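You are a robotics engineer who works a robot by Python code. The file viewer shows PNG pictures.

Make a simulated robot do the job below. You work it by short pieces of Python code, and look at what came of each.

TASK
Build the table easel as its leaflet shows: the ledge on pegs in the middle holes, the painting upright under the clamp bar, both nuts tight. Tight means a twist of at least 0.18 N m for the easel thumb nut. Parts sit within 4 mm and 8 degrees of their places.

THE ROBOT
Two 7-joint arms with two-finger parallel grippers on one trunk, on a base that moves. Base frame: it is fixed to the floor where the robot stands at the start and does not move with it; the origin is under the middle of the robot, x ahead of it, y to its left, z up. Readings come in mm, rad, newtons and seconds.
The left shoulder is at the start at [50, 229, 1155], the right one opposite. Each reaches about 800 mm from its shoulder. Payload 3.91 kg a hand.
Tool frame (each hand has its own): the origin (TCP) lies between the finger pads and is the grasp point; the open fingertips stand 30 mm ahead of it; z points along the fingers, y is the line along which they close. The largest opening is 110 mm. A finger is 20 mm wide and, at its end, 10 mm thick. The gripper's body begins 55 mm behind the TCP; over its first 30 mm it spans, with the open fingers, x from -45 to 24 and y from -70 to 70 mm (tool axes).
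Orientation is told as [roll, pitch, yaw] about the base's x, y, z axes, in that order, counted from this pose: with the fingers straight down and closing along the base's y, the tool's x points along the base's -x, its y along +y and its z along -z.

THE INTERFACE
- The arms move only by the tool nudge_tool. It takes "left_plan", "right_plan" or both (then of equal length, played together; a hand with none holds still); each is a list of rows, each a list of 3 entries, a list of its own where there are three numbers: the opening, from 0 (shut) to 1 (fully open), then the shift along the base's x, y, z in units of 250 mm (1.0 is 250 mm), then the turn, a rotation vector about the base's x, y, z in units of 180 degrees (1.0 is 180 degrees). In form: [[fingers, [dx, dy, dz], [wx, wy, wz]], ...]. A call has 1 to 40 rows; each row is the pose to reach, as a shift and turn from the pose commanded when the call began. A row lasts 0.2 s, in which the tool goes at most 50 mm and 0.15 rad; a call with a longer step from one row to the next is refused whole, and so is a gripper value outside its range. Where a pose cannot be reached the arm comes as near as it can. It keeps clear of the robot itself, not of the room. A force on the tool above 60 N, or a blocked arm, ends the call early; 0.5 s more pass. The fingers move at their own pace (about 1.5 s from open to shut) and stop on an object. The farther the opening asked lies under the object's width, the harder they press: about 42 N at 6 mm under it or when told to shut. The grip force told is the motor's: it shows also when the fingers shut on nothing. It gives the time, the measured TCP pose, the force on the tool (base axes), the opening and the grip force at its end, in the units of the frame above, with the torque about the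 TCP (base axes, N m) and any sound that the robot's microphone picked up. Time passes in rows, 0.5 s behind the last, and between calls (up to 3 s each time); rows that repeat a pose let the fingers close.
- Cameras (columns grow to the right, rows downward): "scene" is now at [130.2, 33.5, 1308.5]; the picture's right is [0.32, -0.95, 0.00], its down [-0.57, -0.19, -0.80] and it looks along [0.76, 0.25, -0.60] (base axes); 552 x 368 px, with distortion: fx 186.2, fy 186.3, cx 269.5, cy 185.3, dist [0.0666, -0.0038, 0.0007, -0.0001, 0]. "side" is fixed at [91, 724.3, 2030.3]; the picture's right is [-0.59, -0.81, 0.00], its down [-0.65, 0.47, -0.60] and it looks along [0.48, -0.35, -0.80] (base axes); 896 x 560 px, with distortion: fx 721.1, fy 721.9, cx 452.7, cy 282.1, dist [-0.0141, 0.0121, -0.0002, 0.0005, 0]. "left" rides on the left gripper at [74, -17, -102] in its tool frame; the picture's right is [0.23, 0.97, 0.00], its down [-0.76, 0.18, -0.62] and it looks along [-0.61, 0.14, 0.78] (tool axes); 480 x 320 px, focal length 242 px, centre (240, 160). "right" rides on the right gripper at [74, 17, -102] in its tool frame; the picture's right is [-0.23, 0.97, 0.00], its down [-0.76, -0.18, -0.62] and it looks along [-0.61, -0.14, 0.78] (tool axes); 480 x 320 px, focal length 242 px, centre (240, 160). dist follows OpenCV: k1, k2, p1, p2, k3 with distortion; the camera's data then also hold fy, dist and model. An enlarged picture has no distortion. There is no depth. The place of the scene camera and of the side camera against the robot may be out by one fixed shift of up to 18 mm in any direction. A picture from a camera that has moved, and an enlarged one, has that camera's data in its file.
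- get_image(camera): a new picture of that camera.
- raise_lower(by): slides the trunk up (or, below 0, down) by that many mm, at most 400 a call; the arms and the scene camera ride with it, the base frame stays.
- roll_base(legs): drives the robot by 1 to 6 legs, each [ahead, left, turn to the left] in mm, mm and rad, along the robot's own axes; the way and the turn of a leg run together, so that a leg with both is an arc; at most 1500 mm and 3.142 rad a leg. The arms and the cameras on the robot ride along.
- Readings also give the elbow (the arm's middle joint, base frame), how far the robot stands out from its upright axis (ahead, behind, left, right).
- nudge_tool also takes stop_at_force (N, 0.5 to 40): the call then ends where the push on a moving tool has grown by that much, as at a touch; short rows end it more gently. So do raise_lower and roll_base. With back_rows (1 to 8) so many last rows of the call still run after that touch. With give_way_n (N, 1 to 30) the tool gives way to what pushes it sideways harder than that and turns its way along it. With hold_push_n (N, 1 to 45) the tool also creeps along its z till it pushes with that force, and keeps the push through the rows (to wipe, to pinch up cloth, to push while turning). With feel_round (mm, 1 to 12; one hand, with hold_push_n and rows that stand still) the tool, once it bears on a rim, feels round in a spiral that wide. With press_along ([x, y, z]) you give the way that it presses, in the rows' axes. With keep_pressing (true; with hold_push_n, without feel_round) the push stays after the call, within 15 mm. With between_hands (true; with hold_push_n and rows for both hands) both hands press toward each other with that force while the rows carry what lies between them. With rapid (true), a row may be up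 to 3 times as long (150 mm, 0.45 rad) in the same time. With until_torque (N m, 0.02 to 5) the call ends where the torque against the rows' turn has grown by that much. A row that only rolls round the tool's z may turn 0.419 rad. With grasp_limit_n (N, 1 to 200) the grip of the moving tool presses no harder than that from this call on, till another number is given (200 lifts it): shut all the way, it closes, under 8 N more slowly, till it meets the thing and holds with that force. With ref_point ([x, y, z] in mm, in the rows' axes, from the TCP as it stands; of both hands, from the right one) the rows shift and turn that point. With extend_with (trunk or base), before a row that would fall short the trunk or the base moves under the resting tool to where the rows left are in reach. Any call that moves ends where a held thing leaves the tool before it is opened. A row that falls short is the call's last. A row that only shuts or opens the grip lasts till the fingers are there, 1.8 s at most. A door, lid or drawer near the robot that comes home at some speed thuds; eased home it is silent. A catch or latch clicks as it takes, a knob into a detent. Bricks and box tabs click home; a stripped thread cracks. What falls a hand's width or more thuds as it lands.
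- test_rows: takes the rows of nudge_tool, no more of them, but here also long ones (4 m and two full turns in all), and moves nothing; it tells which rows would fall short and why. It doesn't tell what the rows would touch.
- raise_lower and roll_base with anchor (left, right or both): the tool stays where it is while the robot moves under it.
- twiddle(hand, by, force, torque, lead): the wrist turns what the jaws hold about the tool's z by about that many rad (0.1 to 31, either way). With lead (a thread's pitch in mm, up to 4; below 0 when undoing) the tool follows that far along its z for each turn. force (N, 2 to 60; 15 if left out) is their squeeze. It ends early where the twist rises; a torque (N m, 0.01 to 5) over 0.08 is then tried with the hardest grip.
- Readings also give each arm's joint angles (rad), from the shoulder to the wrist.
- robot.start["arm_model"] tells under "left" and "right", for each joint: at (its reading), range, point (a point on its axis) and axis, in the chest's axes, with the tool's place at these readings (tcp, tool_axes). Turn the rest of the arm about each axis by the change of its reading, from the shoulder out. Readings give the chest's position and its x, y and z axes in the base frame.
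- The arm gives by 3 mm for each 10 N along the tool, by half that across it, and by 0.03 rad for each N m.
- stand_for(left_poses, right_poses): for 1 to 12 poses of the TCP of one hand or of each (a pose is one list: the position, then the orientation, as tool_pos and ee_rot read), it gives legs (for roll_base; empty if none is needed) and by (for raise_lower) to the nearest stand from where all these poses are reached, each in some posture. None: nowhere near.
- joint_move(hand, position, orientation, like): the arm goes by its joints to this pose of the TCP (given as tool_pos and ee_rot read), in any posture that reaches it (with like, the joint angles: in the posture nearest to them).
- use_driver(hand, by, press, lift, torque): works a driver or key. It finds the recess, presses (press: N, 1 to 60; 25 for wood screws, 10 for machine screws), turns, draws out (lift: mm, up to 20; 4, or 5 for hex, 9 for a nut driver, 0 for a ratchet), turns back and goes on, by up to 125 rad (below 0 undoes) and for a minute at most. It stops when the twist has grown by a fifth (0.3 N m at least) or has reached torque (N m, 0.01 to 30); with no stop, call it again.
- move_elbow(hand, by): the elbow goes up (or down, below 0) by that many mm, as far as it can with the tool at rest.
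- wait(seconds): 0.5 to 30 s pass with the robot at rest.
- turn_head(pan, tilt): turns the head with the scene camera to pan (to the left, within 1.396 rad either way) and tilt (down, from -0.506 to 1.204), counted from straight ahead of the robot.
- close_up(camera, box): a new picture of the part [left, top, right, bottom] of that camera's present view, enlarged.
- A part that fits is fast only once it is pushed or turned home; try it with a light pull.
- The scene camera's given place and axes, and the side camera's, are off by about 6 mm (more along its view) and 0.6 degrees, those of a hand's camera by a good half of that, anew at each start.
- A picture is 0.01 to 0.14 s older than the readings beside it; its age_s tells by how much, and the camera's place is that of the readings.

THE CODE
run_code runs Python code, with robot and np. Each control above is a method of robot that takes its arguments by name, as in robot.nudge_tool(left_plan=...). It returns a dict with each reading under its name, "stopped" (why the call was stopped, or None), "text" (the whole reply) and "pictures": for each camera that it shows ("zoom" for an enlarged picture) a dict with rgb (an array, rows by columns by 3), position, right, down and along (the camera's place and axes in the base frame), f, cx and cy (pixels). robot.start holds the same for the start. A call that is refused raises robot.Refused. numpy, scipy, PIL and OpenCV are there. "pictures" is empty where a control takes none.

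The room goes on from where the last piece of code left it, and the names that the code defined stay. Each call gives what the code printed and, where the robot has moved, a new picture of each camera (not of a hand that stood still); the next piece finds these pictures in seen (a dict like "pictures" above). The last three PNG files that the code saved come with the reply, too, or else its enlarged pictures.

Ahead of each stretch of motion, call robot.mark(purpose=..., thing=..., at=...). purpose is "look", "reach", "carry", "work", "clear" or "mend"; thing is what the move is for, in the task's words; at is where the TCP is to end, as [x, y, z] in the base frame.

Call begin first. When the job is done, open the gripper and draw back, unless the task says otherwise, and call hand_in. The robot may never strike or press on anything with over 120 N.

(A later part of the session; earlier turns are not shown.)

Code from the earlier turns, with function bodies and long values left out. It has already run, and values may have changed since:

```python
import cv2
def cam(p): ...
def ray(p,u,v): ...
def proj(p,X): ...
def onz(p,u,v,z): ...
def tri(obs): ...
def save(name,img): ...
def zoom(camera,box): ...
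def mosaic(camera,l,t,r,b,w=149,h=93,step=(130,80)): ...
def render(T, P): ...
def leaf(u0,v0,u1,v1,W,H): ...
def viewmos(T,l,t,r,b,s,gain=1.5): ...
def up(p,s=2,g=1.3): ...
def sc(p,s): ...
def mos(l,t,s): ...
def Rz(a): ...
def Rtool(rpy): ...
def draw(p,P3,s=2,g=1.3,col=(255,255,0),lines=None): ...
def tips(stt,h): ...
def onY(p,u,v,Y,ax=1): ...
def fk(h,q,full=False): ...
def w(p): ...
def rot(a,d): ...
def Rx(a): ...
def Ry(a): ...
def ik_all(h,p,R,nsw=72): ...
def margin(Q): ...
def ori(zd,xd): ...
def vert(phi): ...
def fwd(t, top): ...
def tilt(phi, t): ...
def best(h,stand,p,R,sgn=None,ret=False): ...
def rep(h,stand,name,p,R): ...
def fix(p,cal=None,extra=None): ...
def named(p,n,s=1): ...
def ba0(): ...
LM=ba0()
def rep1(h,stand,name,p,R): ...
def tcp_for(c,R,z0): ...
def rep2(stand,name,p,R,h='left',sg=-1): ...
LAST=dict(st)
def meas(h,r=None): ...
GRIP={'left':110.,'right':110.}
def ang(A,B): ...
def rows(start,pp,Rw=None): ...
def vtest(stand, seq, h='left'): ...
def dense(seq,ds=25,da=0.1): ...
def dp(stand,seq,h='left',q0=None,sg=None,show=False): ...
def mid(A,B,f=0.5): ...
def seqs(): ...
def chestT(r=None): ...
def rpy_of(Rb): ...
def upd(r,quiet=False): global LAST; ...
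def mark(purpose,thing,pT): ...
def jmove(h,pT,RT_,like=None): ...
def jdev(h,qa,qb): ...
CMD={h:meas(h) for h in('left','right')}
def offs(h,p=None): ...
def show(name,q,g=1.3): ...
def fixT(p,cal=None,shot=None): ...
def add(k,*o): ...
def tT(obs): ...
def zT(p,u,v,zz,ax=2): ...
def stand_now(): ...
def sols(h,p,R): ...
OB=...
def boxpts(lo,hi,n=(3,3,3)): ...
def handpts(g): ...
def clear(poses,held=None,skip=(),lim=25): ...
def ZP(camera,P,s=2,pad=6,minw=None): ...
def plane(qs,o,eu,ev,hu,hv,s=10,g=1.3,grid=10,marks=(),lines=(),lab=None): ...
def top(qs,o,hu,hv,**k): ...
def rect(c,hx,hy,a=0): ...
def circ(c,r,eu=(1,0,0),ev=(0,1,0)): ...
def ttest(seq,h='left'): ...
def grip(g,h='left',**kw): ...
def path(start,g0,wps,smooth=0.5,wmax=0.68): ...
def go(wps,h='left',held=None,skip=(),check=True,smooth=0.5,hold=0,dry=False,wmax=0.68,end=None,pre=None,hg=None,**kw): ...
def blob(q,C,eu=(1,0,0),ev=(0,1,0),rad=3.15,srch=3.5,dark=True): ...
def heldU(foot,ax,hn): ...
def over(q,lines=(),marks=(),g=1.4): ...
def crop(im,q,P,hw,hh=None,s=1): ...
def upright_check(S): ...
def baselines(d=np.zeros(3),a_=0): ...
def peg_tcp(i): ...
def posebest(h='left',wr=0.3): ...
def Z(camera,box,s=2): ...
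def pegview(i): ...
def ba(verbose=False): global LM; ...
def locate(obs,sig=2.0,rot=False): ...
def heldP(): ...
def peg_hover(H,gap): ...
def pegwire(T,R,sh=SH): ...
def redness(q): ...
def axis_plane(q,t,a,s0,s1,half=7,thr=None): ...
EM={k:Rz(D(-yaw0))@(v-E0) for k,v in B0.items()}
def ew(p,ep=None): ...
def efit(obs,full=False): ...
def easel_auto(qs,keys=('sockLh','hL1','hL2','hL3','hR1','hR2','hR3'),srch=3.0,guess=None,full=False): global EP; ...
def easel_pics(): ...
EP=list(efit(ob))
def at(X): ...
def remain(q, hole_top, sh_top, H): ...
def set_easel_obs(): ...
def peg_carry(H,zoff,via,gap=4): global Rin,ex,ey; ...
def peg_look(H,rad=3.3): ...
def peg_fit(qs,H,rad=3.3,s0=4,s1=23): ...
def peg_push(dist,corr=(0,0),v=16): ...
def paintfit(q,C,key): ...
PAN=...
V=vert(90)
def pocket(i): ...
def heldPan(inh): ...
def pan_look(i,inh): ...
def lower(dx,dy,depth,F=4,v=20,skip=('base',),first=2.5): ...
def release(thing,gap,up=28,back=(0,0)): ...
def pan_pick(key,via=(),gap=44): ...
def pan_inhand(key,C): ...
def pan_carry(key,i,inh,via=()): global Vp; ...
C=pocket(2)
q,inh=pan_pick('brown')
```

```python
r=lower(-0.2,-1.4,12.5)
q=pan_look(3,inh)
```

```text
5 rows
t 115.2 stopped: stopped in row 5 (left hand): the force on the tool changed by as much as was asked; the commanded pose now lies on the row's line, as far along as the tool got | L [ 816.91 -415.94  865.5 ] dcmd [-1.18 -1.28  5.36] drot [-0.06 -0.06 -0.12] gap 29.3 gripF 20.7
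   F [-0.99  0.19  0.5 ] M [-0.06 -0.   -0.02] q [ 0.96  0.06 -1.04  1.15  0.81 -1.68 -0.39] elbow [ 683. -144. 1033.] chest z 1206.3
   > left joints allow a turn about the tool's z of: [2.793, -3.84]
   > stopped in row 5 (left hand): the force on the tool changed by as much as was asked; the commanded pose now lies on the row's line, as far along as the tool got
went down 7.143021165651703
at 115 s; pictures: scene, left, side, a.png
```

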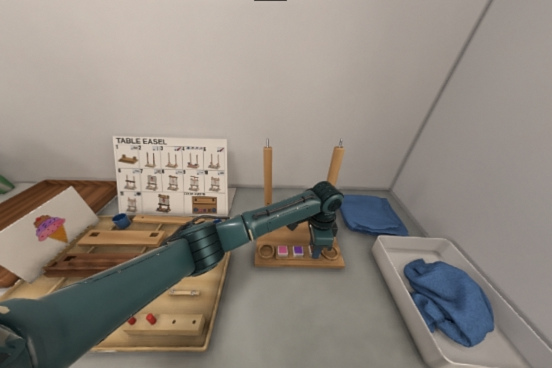

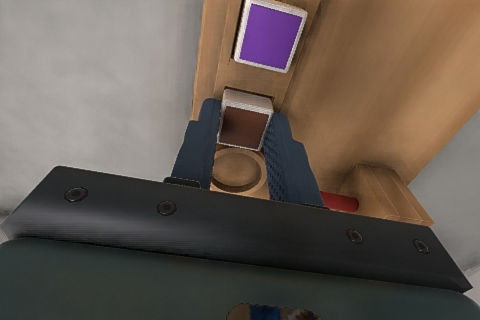

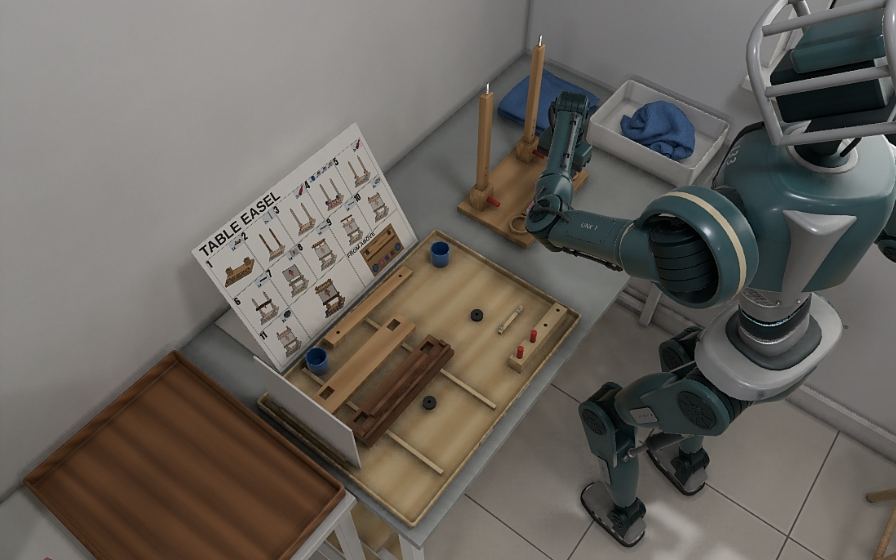

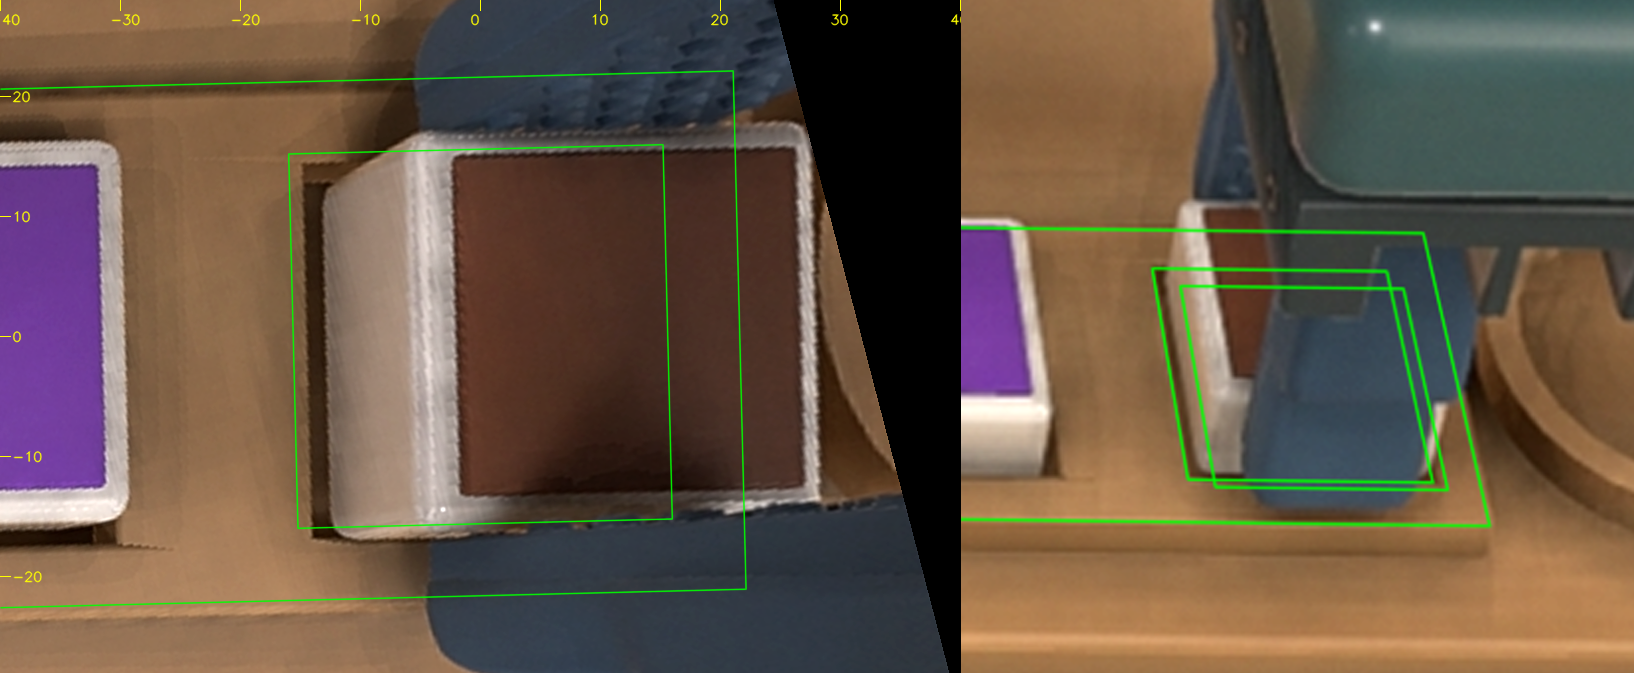

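```python
CMD['left']=(np.array([818.09,-414.66,866.8]),Vp)
def go(wps,h='left',held=None,skip=(),check=True,smooth=0.5,hold=0,dry=False,wmax=0.68,end=None,pre=None,hg=None,**kw):
    start=CMD[h];pp=path(start,GRIP[h] if pre is None else pre,wps,smooth=smooth,wmax=wmax)
    cl=clear([(p,R,g if hg is None else hg) for p,R,g in pp],held,skip,lim=12)
    pp+=[pp[-1]]*hold
    if pre is not None: pp=[(start[0],start[1],float(pre))]+pp
    if end is not None: pp+=[(pp[-1][0],pp[-1][1],float(end))]
    if cl: print('near:',cl)
    rw=rows(start,pp);print(len(rw),'rows')
    assert len(rw)<=40
    if check:
        t=robot.test_rows(**{h+'_plan':rw})['text']
        if 'every row' not in t: print(t);raise RuntimeError('not in reach')
    if dry: return pp
    r=robot.nudge_tool(**{h+'_plan':rw},**kw)
    CMD[h]=(pp[-1][0],pp[-1][1]);GRIP[h]=pp[-1][2]
    if r['stopped']:
        pm,Rm=meas(h,r);dn=dense([start]+[(p,R) for p,R,g in pp],ds=0.2,da=0.01)
        CMD[h]=min(dn,key=lambda x:np.linalg.norm(x[0]-pm)+100*ang(x[1],Rm))
        if np.linalg.norm(CMD[h][0]-pm)>4: CMD[h]=(pm,Rm)
    elif any(k in kw for k in('hold_push_n','give_way_n')): CMD[h]=meas(h,r)
    upd(r);return r
p0=CMD['left'][0]
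mark('carry','brown paint pan',p0+[0.8,0.8,-6])
r=go([(p0+[0.8,0.8,0.5],Vp,None,6),(p0+[0.8,0.8,-7],Vp,None,18)],smooth=0.2,check=False,skip=tuple(OB),stop_at_force=4)
q=pan_look(3,inh)
```

```text
5 rows
t 116.4 stopped: None | L [ 819.67 -414.36  859.7 ] dcmd [ 0.78 -0.5  -0.1 ] drot [-0.11 -0.06 -0.12] gap 29.3 gripF 19.8
   F [-0.6  -2.74  0.5 ] M [-0.07 -0.01  0.01] q [ 0.95  0.07 -1.04  1.14  0.81 -1.67 -0.4 ] elbow [ 683. -144. 1035.] chest z 1206.4
   > left joints allow a turn about the tool's z of: [2.618, -3.84]
at 116 s; pictures: scene, left, side, a.png
```

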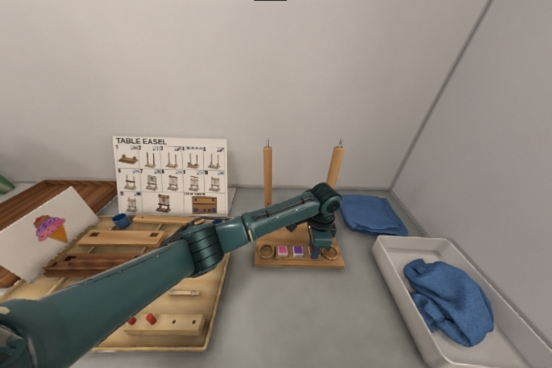

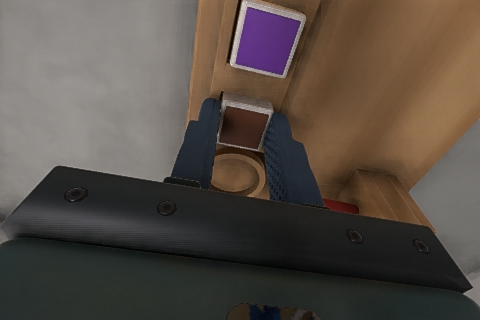

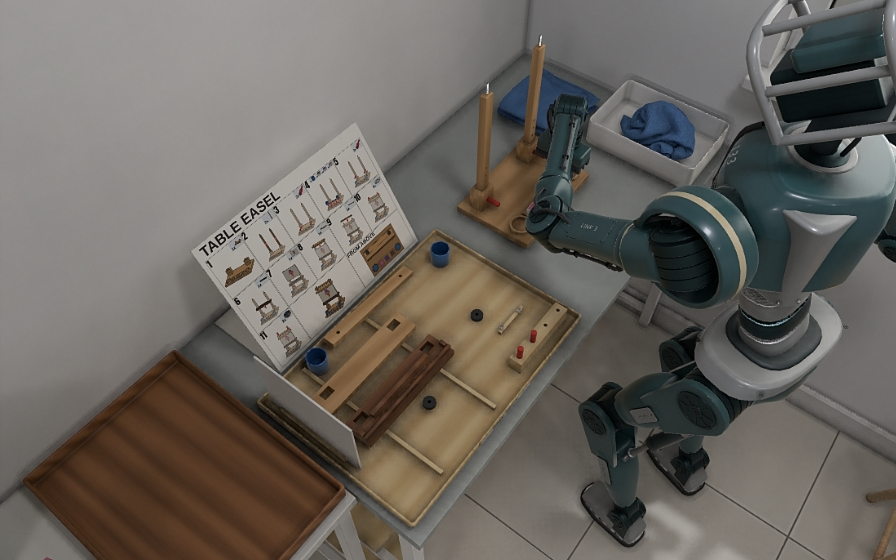

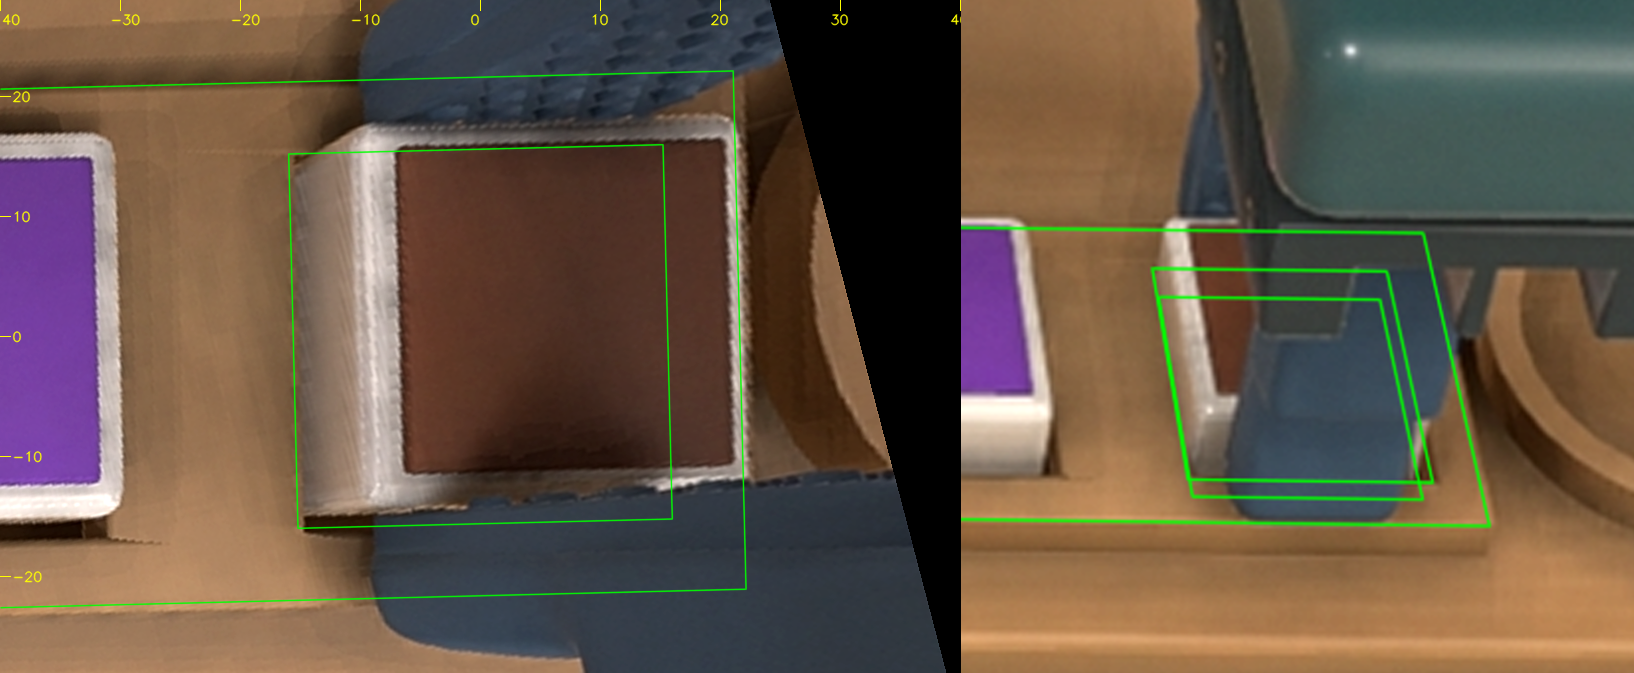

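```python
release('brown paint pan',54,up=32)
C=pocket(3);OB['pan3']=([C[0]-15,C[1]-15,820],[C[0]+15,C[1]+15,839.3])
g=LM['cupR']+[-0.5,-0.5,10]
mark('reach','cup',g)
r=go([([825,-215,905],V,54,220),(g+[-8,-10,44],V,54,200),(g+[0,0,28],V,54,110),(g,V,54,55)],hold=1,end=0,skip=('tray',))
def cup_inhand(zt=10,Rg=None):
    T,R=posebest();up_=np.array([0,0,1.]) if Rg is None else Rg
    C=T+R@np.array([0,0,zt]);q=ZP('left',[C+[x,y,0] for x in(-28,28) for y in(-28,28)],3)
    uv,P,rr,e=blob(q,C,rad=18.2,srch=4);print('rim',P-C,rr,e)
    save('a.png',top(q,C,28,28,s=12,g=1.5,lines=[circ(P,rr),circ(P,20)]));return q,P,rr
q,P,rr=cup_inhand()
```

```text
4 rows
t 117.8 stopped: None | L [ 819.1  -412.42  889.5 ] dcmd [ 0.21  1.44 -2.3 ] drot [-0.34 -0.12 -0.06] gap 54.1 gripF 0.0
   F [ 0.47  0.17 -0.2 ] M [-0.02 -0.04  0.01] q [ 0.98  0.07 -1.02  1.2   0.83 -1.74 -0.38] elbow [ 690. -145. 1043.] chest z 1206.4
   > left joints allow a turn about the tool's z of: [2.793, -3.84]
near: {'cupR': (6.1, 13, (-10, -27, 13))}
16 rows
t 122.1 stopped: None | L [907.85 -89.22 855.3 ] dcmd [ 0.94  1.11 -2.14] drot [-0.06 -0.11 -0.01] gap 39.3 gripF 20.4
   F [-0.1   0.03  0.  ] M [ 0.02 -0.01  0.01] q [ 0.78  0.78 -0.79  1.35  1.02 -1.59 -0.94] elbow [ 655.   75. 1050.] chest z 1206.4
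   > left joints allow a turn about the tool's z of: [2.094, -5.061]
rim [ 0.17 -1.52  0.  ] 18.70204796684733 0.015613061665963102
at 122 s; pictures: scene, left, side, a.png
```

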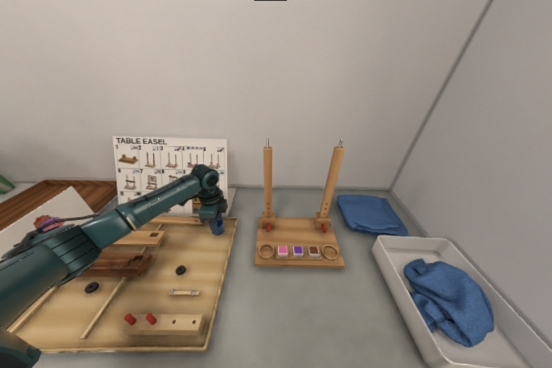

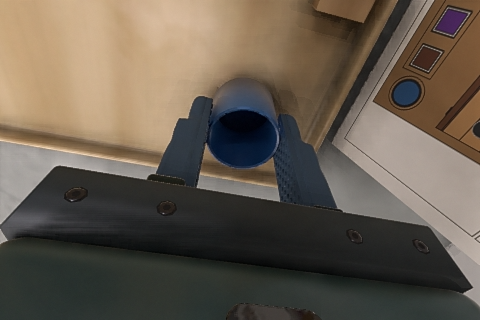

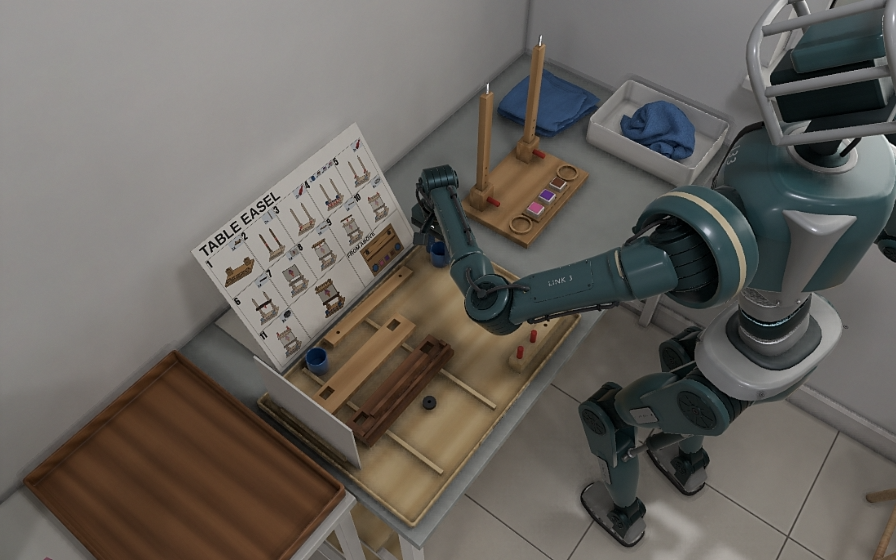

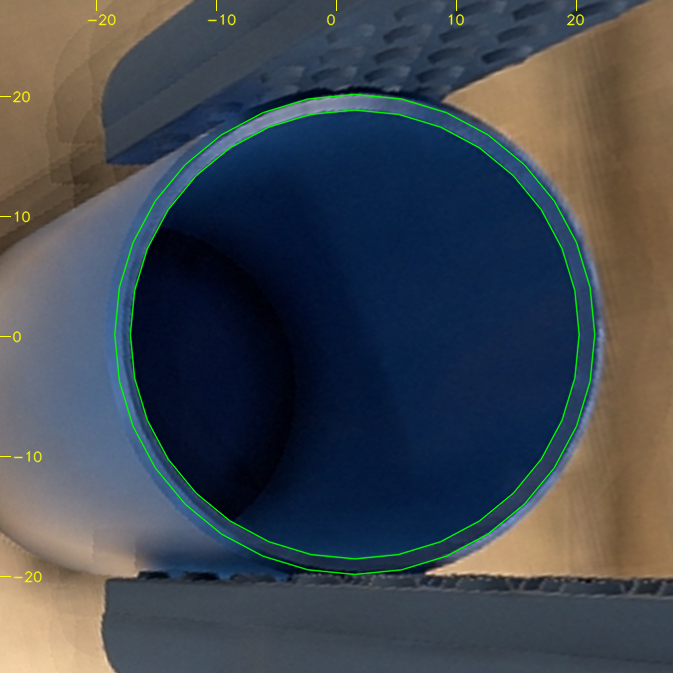

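```python
T,R=q['tool'];o=fixT(q)['position'];Pc=o+(P-o)*18.38/rr;inh=R.T@(Pc-T);cax=R.T@[0,0,-1];print(inh)
CH=42.4
def heldCup(): 
    e1=np.cross(cax,[0,1,0]);e2=np.array([0,1,0.]);return np.array([inh+cax*s+20*(np.cos(a)*e1+np.sin(a)*e2) for s in(0,CH) for a in np.linspace(0,6.28,9)[:-1]])
def cup_look(C):
    T,R=posebest();B=T+R@(inh+cax*CH)
    q=ZP('left',[C+[x,y,0] for x in(-30,30) for y in(-30,30)],3);s_=ZP('scene',[C],2);d_=ZP('side',[C],2)
    L=[circ(C,20.6),circ(C,25.4)];Lp=[circ(B+[0,0,1],20)]
    save('a.png',np.hstack([top(q,C,32,28,s=12,g=1.3,lines=L),cv2.resize(crop(over(s_,L+Lp),s_,C+[0,0,8],170,170,2),(673,673)),cv2.resize(crop(over(d_,L+Lp),d_,C+[0,0,8],170,170,2),(673,673))]))
    return q,s_,d_
C=ew(EM['ringR']);hov=C+[0,0,5]-Vp@(inh+cax*CH);p0,Rn=CMD['left'];OB.pop('cupR')
mark('carry','cup',hov-[0,0,11])
r=go([(p0+[-3,0,40],Rn,None,90),([835,-190,912],V,None,200),([820,-400,912],Vp,None,220),(hov+[0,6,22],Vp,None,160),(hov+[0,0,6],Vp,None,70),(hov,Vp,None,25)],held=heldCup(),hg=40,skip=('tray',))
cq=cup_look(C)
```

```text
[-0.25 -0.14  8.08]
near: {'table': (10.9, 0, 'held'), 'base': (5.5, 16, 'held')}
17 rows
t 126.0 stopped: None | L [ 825.46 -465.93  880.3 ] dcmd [ 0.37  1.02 -1.67] drot [-0.01  0.23  0.11] gap 39.1 gripF 20.5
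   F [ 0.14  0.48 -0.1 ] M [ 0.01 -0.    0.02] q [ 1.05 -0.12 -1.04  0.87  0.81 -1.64 -0.44] elbow [ 678. -202. 1064.] chest z 1206.8
   > left joints allow a turn about the tool's z of: [2.618, -3.665]
at 126 s; pictures: scene, left, side
```

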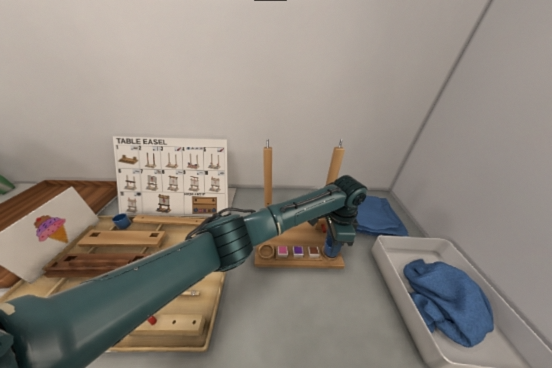

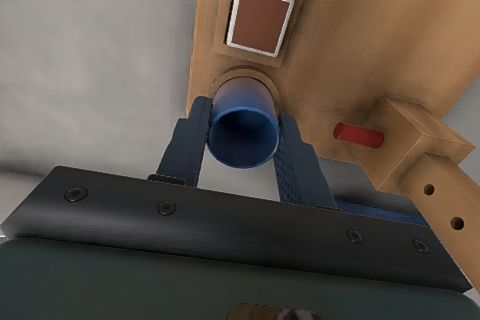

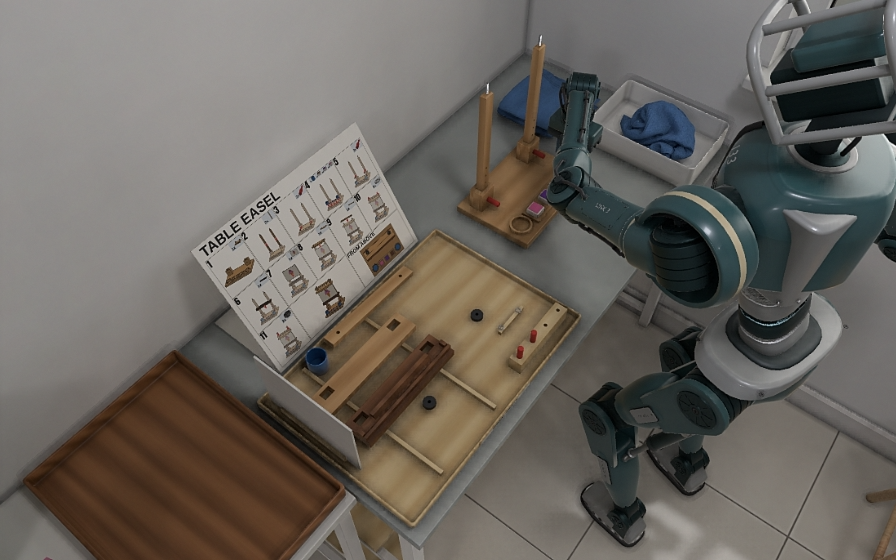

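View /workdir/runs/start0/a.png

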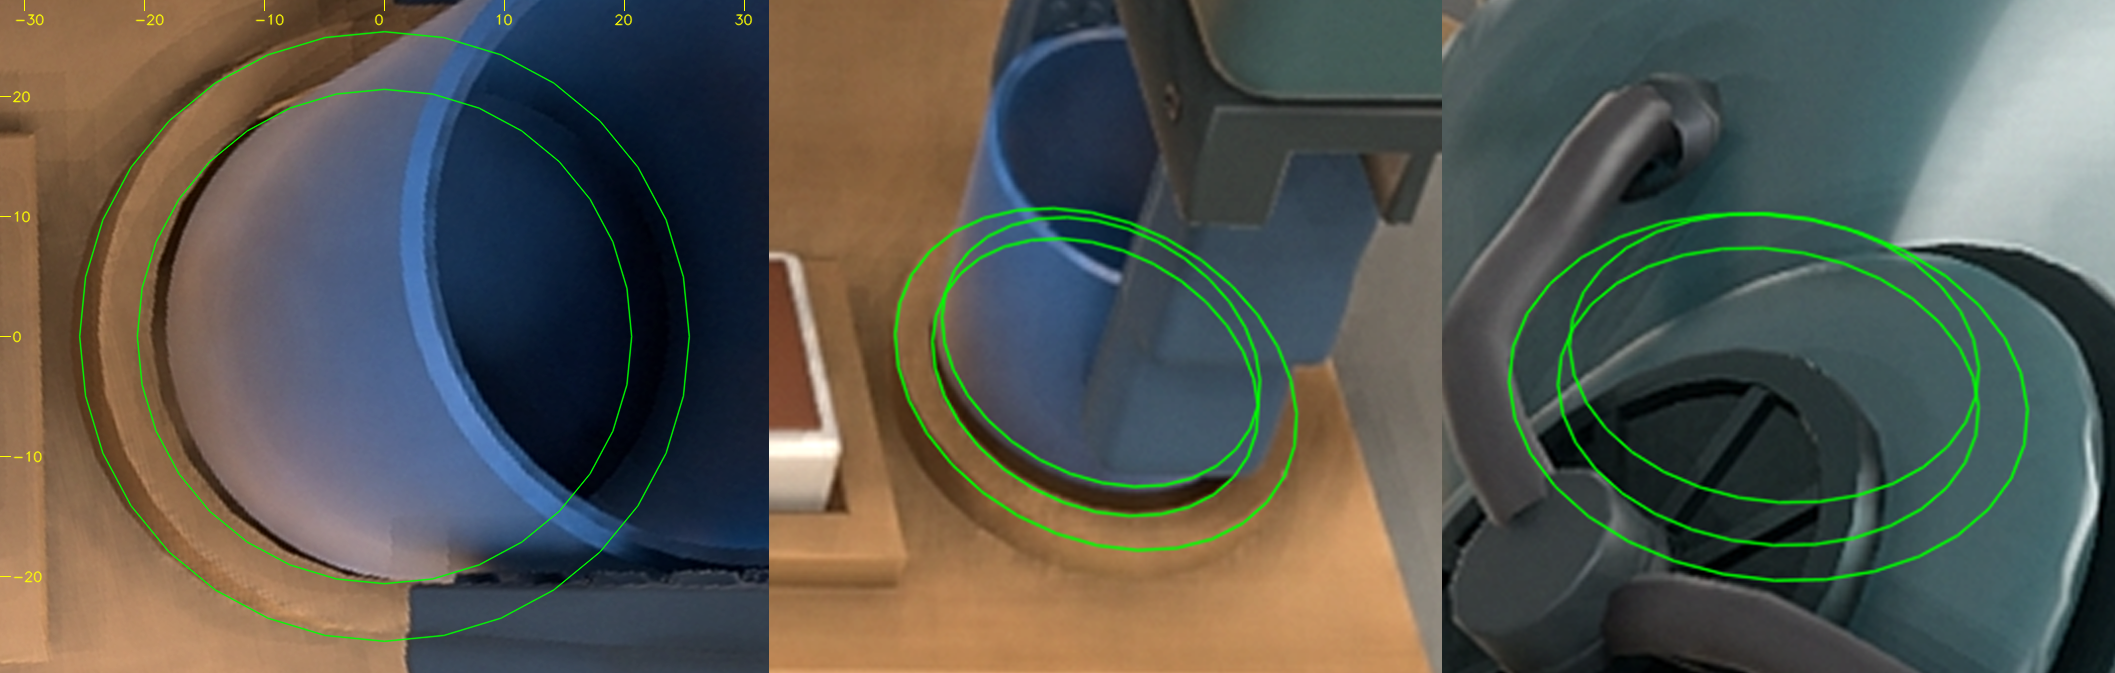

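```python
def cup_look(C):
    T,R=posebest();B=T+R@(inh+cax*CH)
    q=ZP('left',[C+[x,y,0] for x in(-30,30) for y in(-30,30)],3);s_=ZP('scene',[C],2);d_=ZP('side',[C],2)
    L=[circ(C,20.6),circ(C,25.0)];Lp=[circ(B+[0,0,1],20)]
    save('a.png',np.hstack([top(q,C,30,28,s=11,g=1.3,lines=L),cv2.resize(crop(over(s_,L+Lp),s_,C+[0,0,8],150,150,2),(617,617)),cv2.resize(crop(over(d_,L+Lp),d_,C+[0,0,8],150,150,2),(617,617))]))
    return q,s_,d_
r=lower(0,-0.9,10.8,first=1.2)
cq=cup_look(C)
```

```text
4 rows
t 127.1 stopped: None | L [ 825.08 -468.63  868.  ] dcmd [-0.01 -0.79 -3.17] drot [-0.    0.11 -0.  ] gap 39.1 gripF 20.8
   F [-0.11  0.34  0.4 ] M [-0.01 -0.03  0.03] q [ 1.04 -0.13 -1.04  0.84  0.8  -1.61 -0.45] elbow [ 674. -208. 1059.] chest z 1206.8
   > left joints allow a turn about the tool's z of: [2.618, -3.665]
went down 13.973798017827107
at 127 s; pictures: scene, left, side, a.png
```

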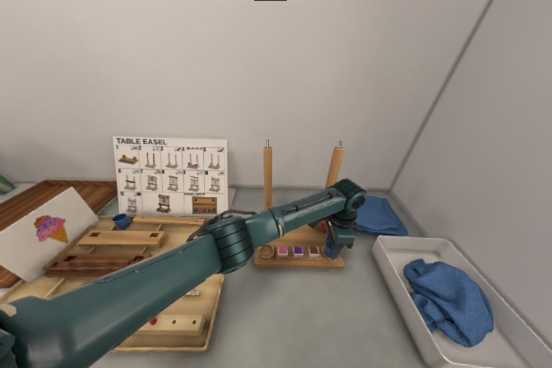

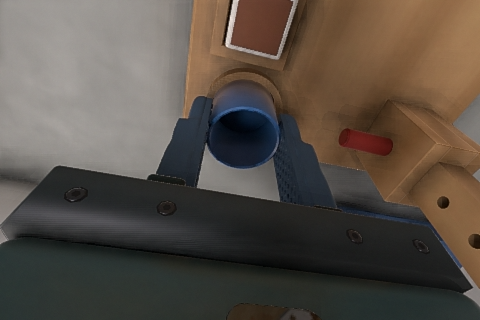

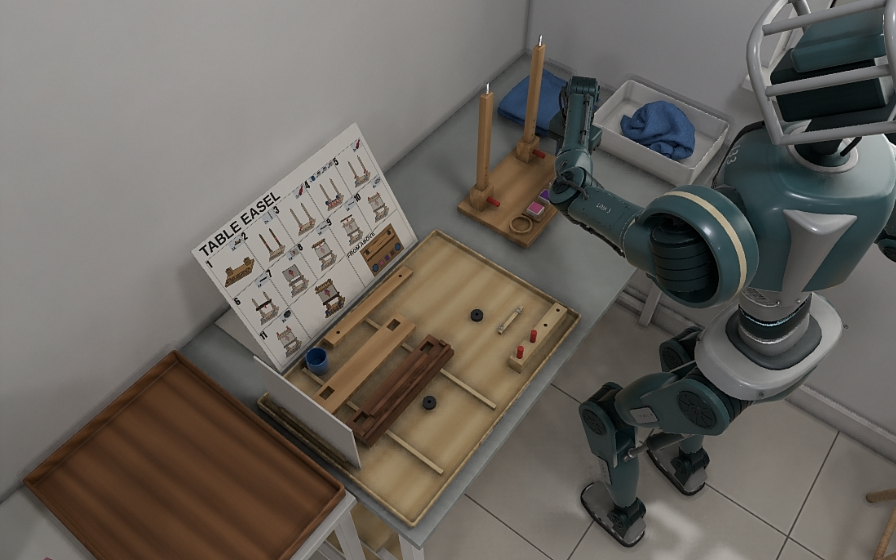

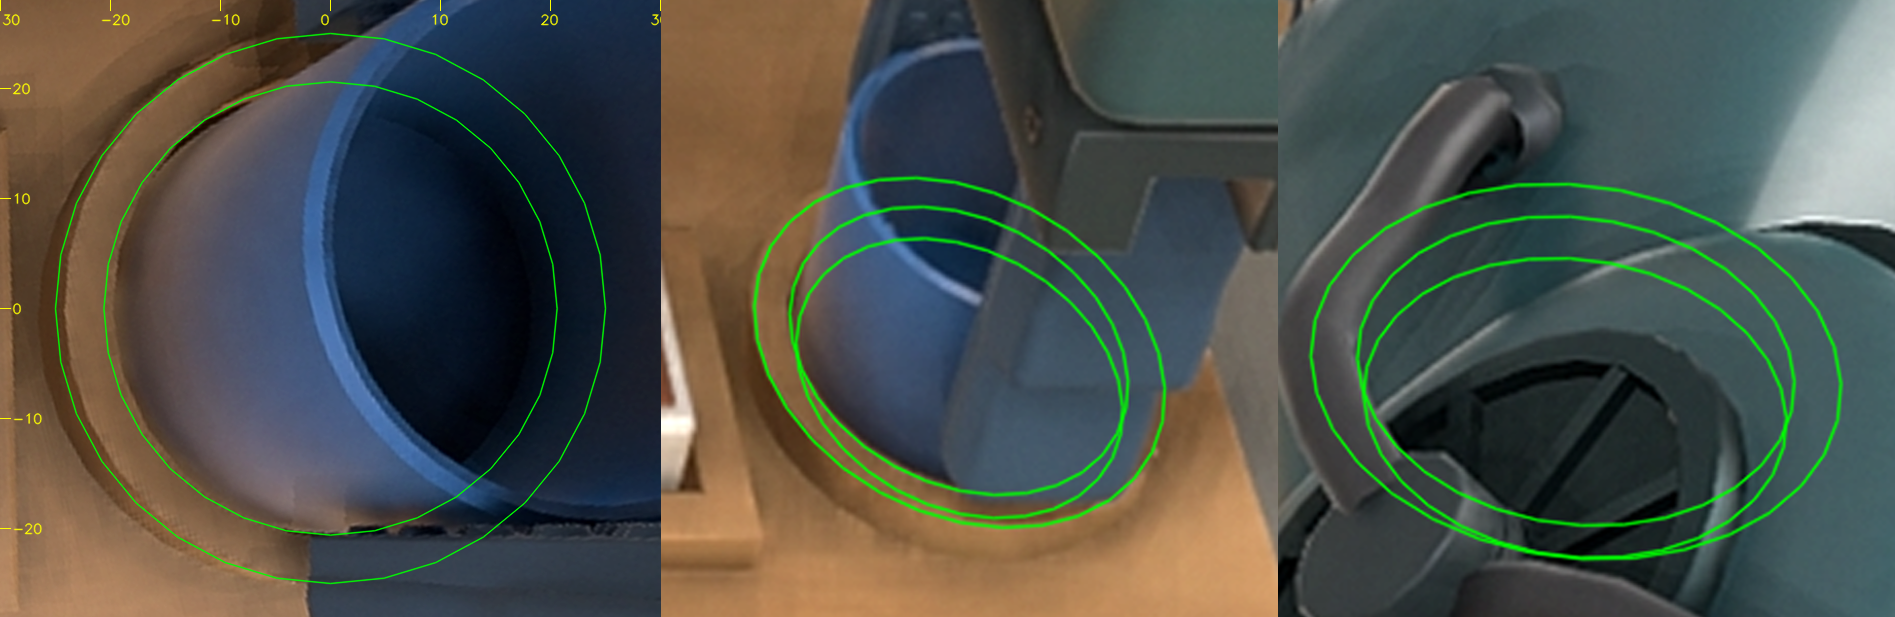

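```python
release('cup',54,up=34)
OB['cup1']=([C[0]-20,C[1]-20,820],[C[0]+20,C[1]+20,863.3])
Rc2=tilt(34,20);gp=LM['cupL']-[0,0,9];g=tcp_for(gp,Rc2,20)
OB['cupL']=([914,246,804],[942,274,847.4])
wps=[([800,-250,925],mid(Vp,Rc2,0.3),54,230),([840,50,925],mid(Vp,Rc2,0.75),54,235),(g+[-10,-20,46],Rc2,54,220),(g+[0,0,30],Rc2,54,100),(g,Rc2,54,50)]
pp=go(wps,hold=1,end=0,skip=('tray',),dry=True)
```

```text
4 rows
t 128.6 stopped: None | L [ 825.2  -467.52  903.4 ] dcmd [ 0.11  0.33 -1.77] drot [-0.    0.11 -0.  ] gap 54.1 gripF 0.0
   F [-0.23  0.28  0.1 ] M [0.01 0.01 0.  ] q [ 1.08 -0.12 -1.02  0.92  0.81 -1.69 -0.42] elbow [ 680. -202. 1071.] chest z 1206.8
   > left joints allow a turn about the tool's z of: [2.618, -3.665]
near: {'cupL': (7.5, 22, (0, -27, 13)), 'topbar': (9.3, 22, (-10, 37, 22))}
25 rows
at 129 s; pictures: scene, left, side
```

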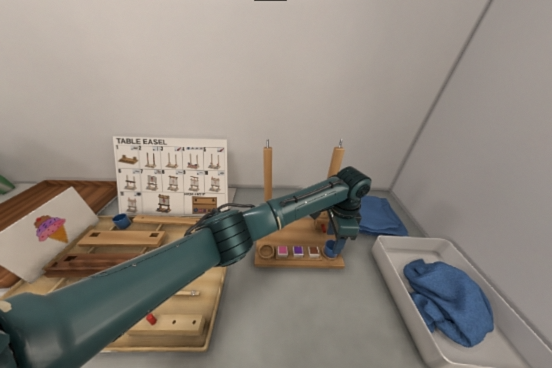

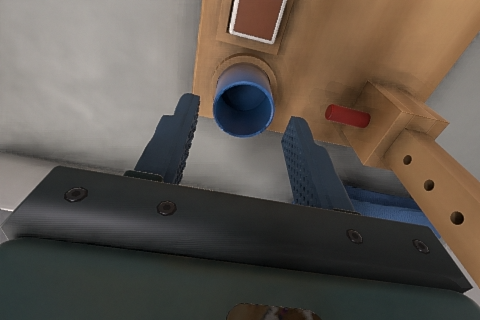

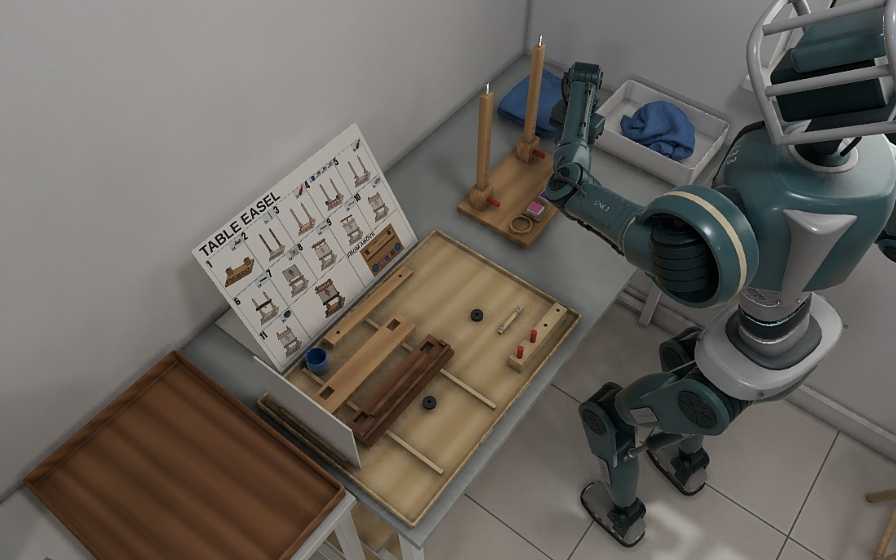

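```python
mark('reach','cup',g)
r=go(wps,hold=1,end=0,skip=('tray',),check=False)
T,R=posebest();C=T+R[:,2]*20+[0,0,9]
q=ZP('left',[C+[x,y,0] for x in(-28,28) for y in(-28,28)],3)
uv,P,rr,e=blob(q,C,rad=18.4,srch=4);print('rim',P-C,rr,e)
save('a.png',top(q,C,28,28,s=12,g=1.5,lines=[circ(P,rr),circ(P,20)]))
```

```text
near: {'cupL': (7.5, 22, (0, -27, 13)), 'topbar': (9.3, 22, (-10, 37, 22))}
25 rows
t 134.9 stopped: None | L [920.58 255.15 855.3 ] dcmd [-2.08 -0.89 -1.88] drot [-0.19  0.08  0.2 ] gap 40.0 gripF 20.4
   F [-0.04 -0.82  0.1 ] M [0. 0. 0.] q [ 0.71  1.29 -1.01  1.01  1.32 -0.94 -2.49] elbow [ 587.  183. 1136.] chest z 1206.6
   > left joints allow a turn about the tool's z of: [0.524, -5.411]
rim [2.95 1.9  0.  ] 18.712147569699205 0.021611150624227804
at 135 s; pictures: scene, left, side, a.png
```

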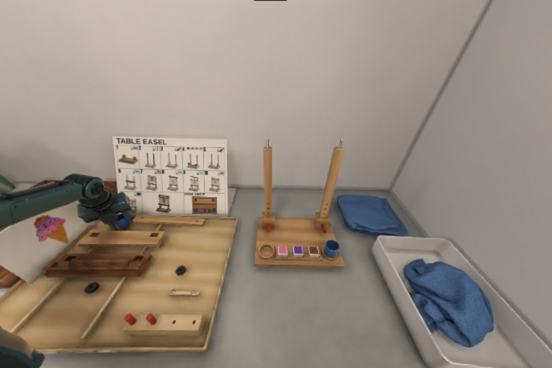

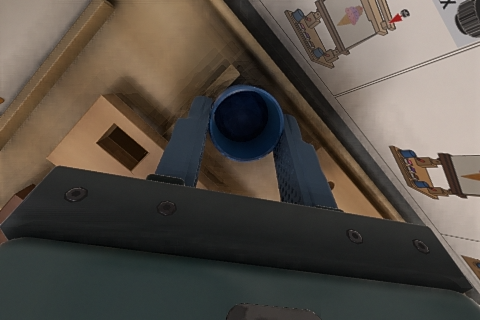

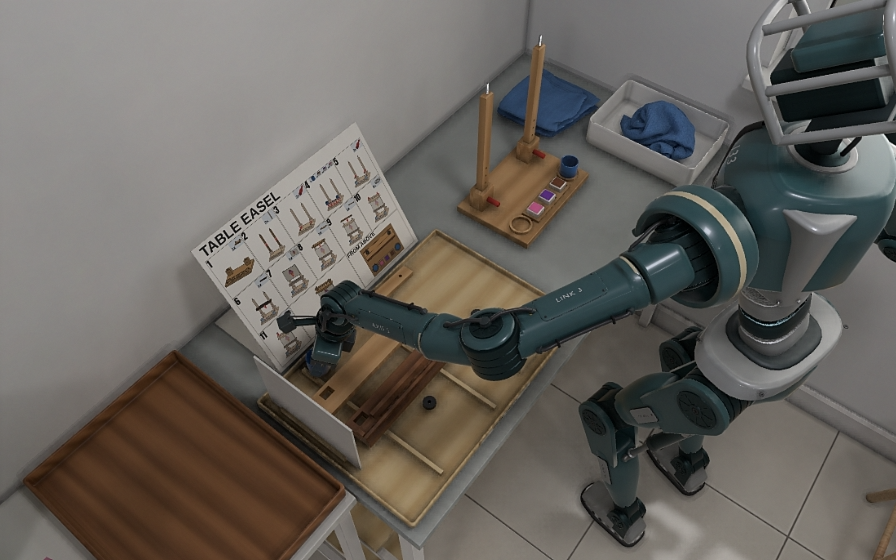

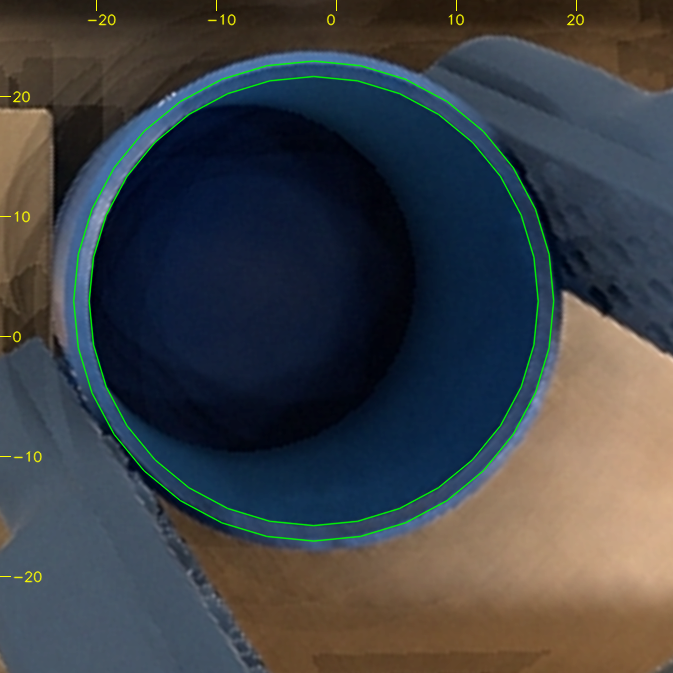

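```python
import inspect
T,R=q['tool'];o=fixT(q)['position'];inh=R.T@(o+(P-o)*18.38/rr-T);cax=R.T@np.array([0,0,-1.])
print(inh,cax,CH)
for k,v in OB.items(): print(k,np.round(v,0).tolist() if not isinstance(v,tuple) else [np.round(x,0).tolist() for x in v])
C=ew(EM['ringL']);print(C)
```

```text
[ 7.53 -0.23 10.7 ] [-0.34 -0.    0.94] 42.4
table [[560, -820, 780], [1190, 405, 800]]
tray [[586, -143, 800], [972, 392, 805]]
pegblock [[613, -130, 804], [641, 33, 838]]
ledge [[734, 83, 816], [793, 324, 843]]
clamp [[826, 83, 810], [877, 324, 834]]
topbar [[927, -24, 804], [953, 215, 836]]
cupL [[914, 246, 804], [942.0, 274.0, 847.0]]
painting [[724, 362, 804], [952, 372, 966]]
base [[780, -500, 800], [968, -230, 826]]
sockL [[912.0, -292.0, 817.0], [948.0, -246.0, 871.0]]
sockR [[917.0, -482.0, 817.0], [953.0, -436.0, 871.0]]
bin [[570, -810, 800], [880, -570, 880]]
lefttable [[560, 420, 700], [1190, 1200, 880]]
peg1 [[622.0, 14.0, 838.0], [634.0, 26.0, 868.0]]
peg2 [[622.0, -31.0, 838.0], [634.0, -19.0, 868.0]]
upR [[927.0, -471.0, 820.0], [943.0, -447.0, 1152.0]]
upL [[922.0, -281.0, 820.0], [938.0, -257.0, 1152.0]]
pegR [[887.0, -465.0, 840.0], [917.0, -453.0, 852.0]]
pegL [[883.0, -276.0, 840.0], [913.0, -264.0, 852.0]]
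pan1 [[801.0, -334.0, 820.0], [831.0, -304.0, 839.0]]
pan2 [[802.0, -382.0, 820.0], [832.0, -352.0, 839.0]]
pan3 [[804.0, -430.0, 820.0], [834.0, -400.0, 839.0]]
cup1 [[805.0, -487.0, 820.0], [845.0, -447.0, 863.0]]
[ 819.64 -266.85  826.5 ]
at 135 s; pictures: none, as the robot has not moved
```

```python
OB.pop('cupL',None)
p0=CMD['left'][0].copy()
for phi in (34,25,15,5):
    Rn=tilt(phi,20);dst=C*[1,1,0]+[0,0,820.8]-Rn@(inh+cax*CH)
    print(phi,dst,clear([(dst,Rn,52)],None,('base',),lim=30))
Rn=tilt(20,20);dst=C*[1,1,0]+[0,0,820.8]-Rn@(inh+cax*CH)
hov=dst+[0,0,10.7]
wps=[(p0+[0,0,62],Rc2,None,70),(np.array([880,150,945.]),mid(Rc2,Rn,0.2),None,200),(np.array([815,-170,935.]),Rn,None,230),(hov+[0,8,36],Rn,None,150),(hov+[0,0,14],Rn,None,70),(hov,Rn,None,35)]
pp=go(wps,held=heldCup(),hg=40,skip=('table','tray'),hold=2,dry=True)
```

```text
34 [ 810.83 -273.13  870.68] {'pan1': (1.7, 0, (-10, 36, 30))}
25 [ 809.96 -271.68  870.68] {'pan1': (0.2, 0, (-10, 36, 30))}
15 [ 809.27 -269.92  870.68] {'pan1': (-0.2, 0, (-10, 36, 30))}
5 [ 808.9  -268.07  870.68] {'pan1': (0.2, 0, (-10, 36, 30))}
near: {'base': (5.5, 23, 'held'), 'pan1': (11.8, 23, (-10, 30, 30))}
26 rows
at 135 s; pictures: scene, side
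```

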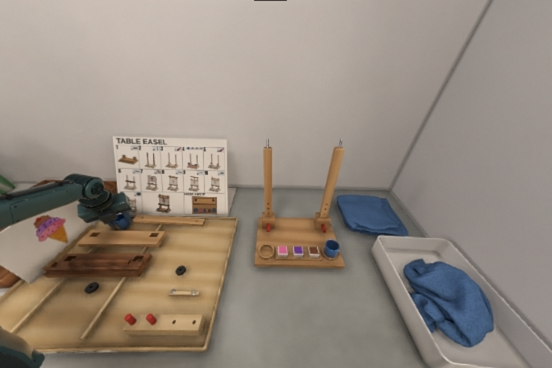

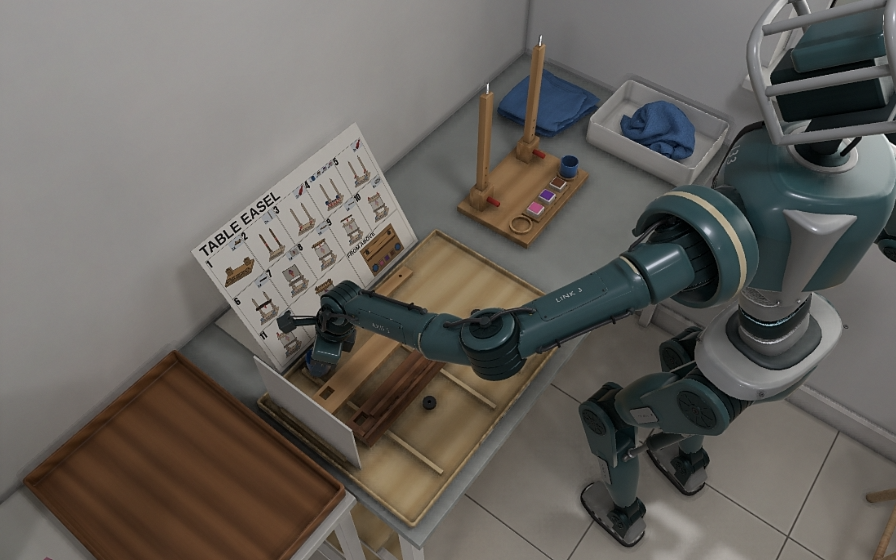

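```python
for phi in (45,55,65):
    Rn=tilt(phi,20);dst=C*[1,1,0]+[0,0,820.8]-Rn@(inh+cax*CH)
    print(phi,dst,clear([(dst,Rn,50)],None,('base',),lim=30))
    hov=dst+[0,0,10.7]
    wps=[(p0+[0,0,62],Rc2,None,70),(np.array([880,150,945.]),mid(Rc2,Rn,0.2),None,200),(np.array([820,-170,935.]),Rn,None,230),(hov+[0,8,36],Rn,None,150),(hov+[0,0,14],Rn,None,70),(hov,Rn,None,35)]
    try: pp=go(wps,held=heldCup(),hg=40,skip=('table','tray'),hold=2,dry=True)
    except Exception as e: print(e)
print(LAST['left_joints'] if 'left_joints' in LAST else [k for k in LAST.keys()])
```

```text
45 [ 812.19 -274.7   870.68] {'pan1': (8.3, 0, (-10, 35, 30))}
near: {'base': (5.5, 23, 'held')}
26 rows
55 [ 813.67 -275.87  870.68] {'pegL': (29.2, 0, (10, 35, 30)), 'pan1': (14.2, 0, (-10, 35, 22))}
near: {'base': (5.5, 23, 'held')}
26 rows
65 [ 815.33 -276.77  870.68] {'pegL': (27.2, 0, (10, 35, 30)), 'pan1': (17.8, 0, (-10, 25, 22))}
near: {'base': (5.5, 23, 'held')}
26 rows
['stopped', 'text', 'clock', 'left_tool_pos', 'left_ee_rot', 'left_force', 'left_ft_torque', 'left_finger_gap', 'left_grip_force', 'left_joint angles', 'left_elbow', 'right_tool_pos', 'right_ee_rot', 'right_force', 'right_ft_torque', 'right_finger_gap', 'right_grip_force', 'right_joint angles', 'right_elbow', 'trunk travel left (down, up)', 'robot x, y, heading', 'stands out', 'chest position', 'chest axes', 'head pan, tilt', 'pictures', 'arm_model', 'left_mean force', 'right_mean force', "left joints allow a turn about the tool's z of", 'stopped in row 5 (left hand)']
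at 135 s; pictures: scene, side
```

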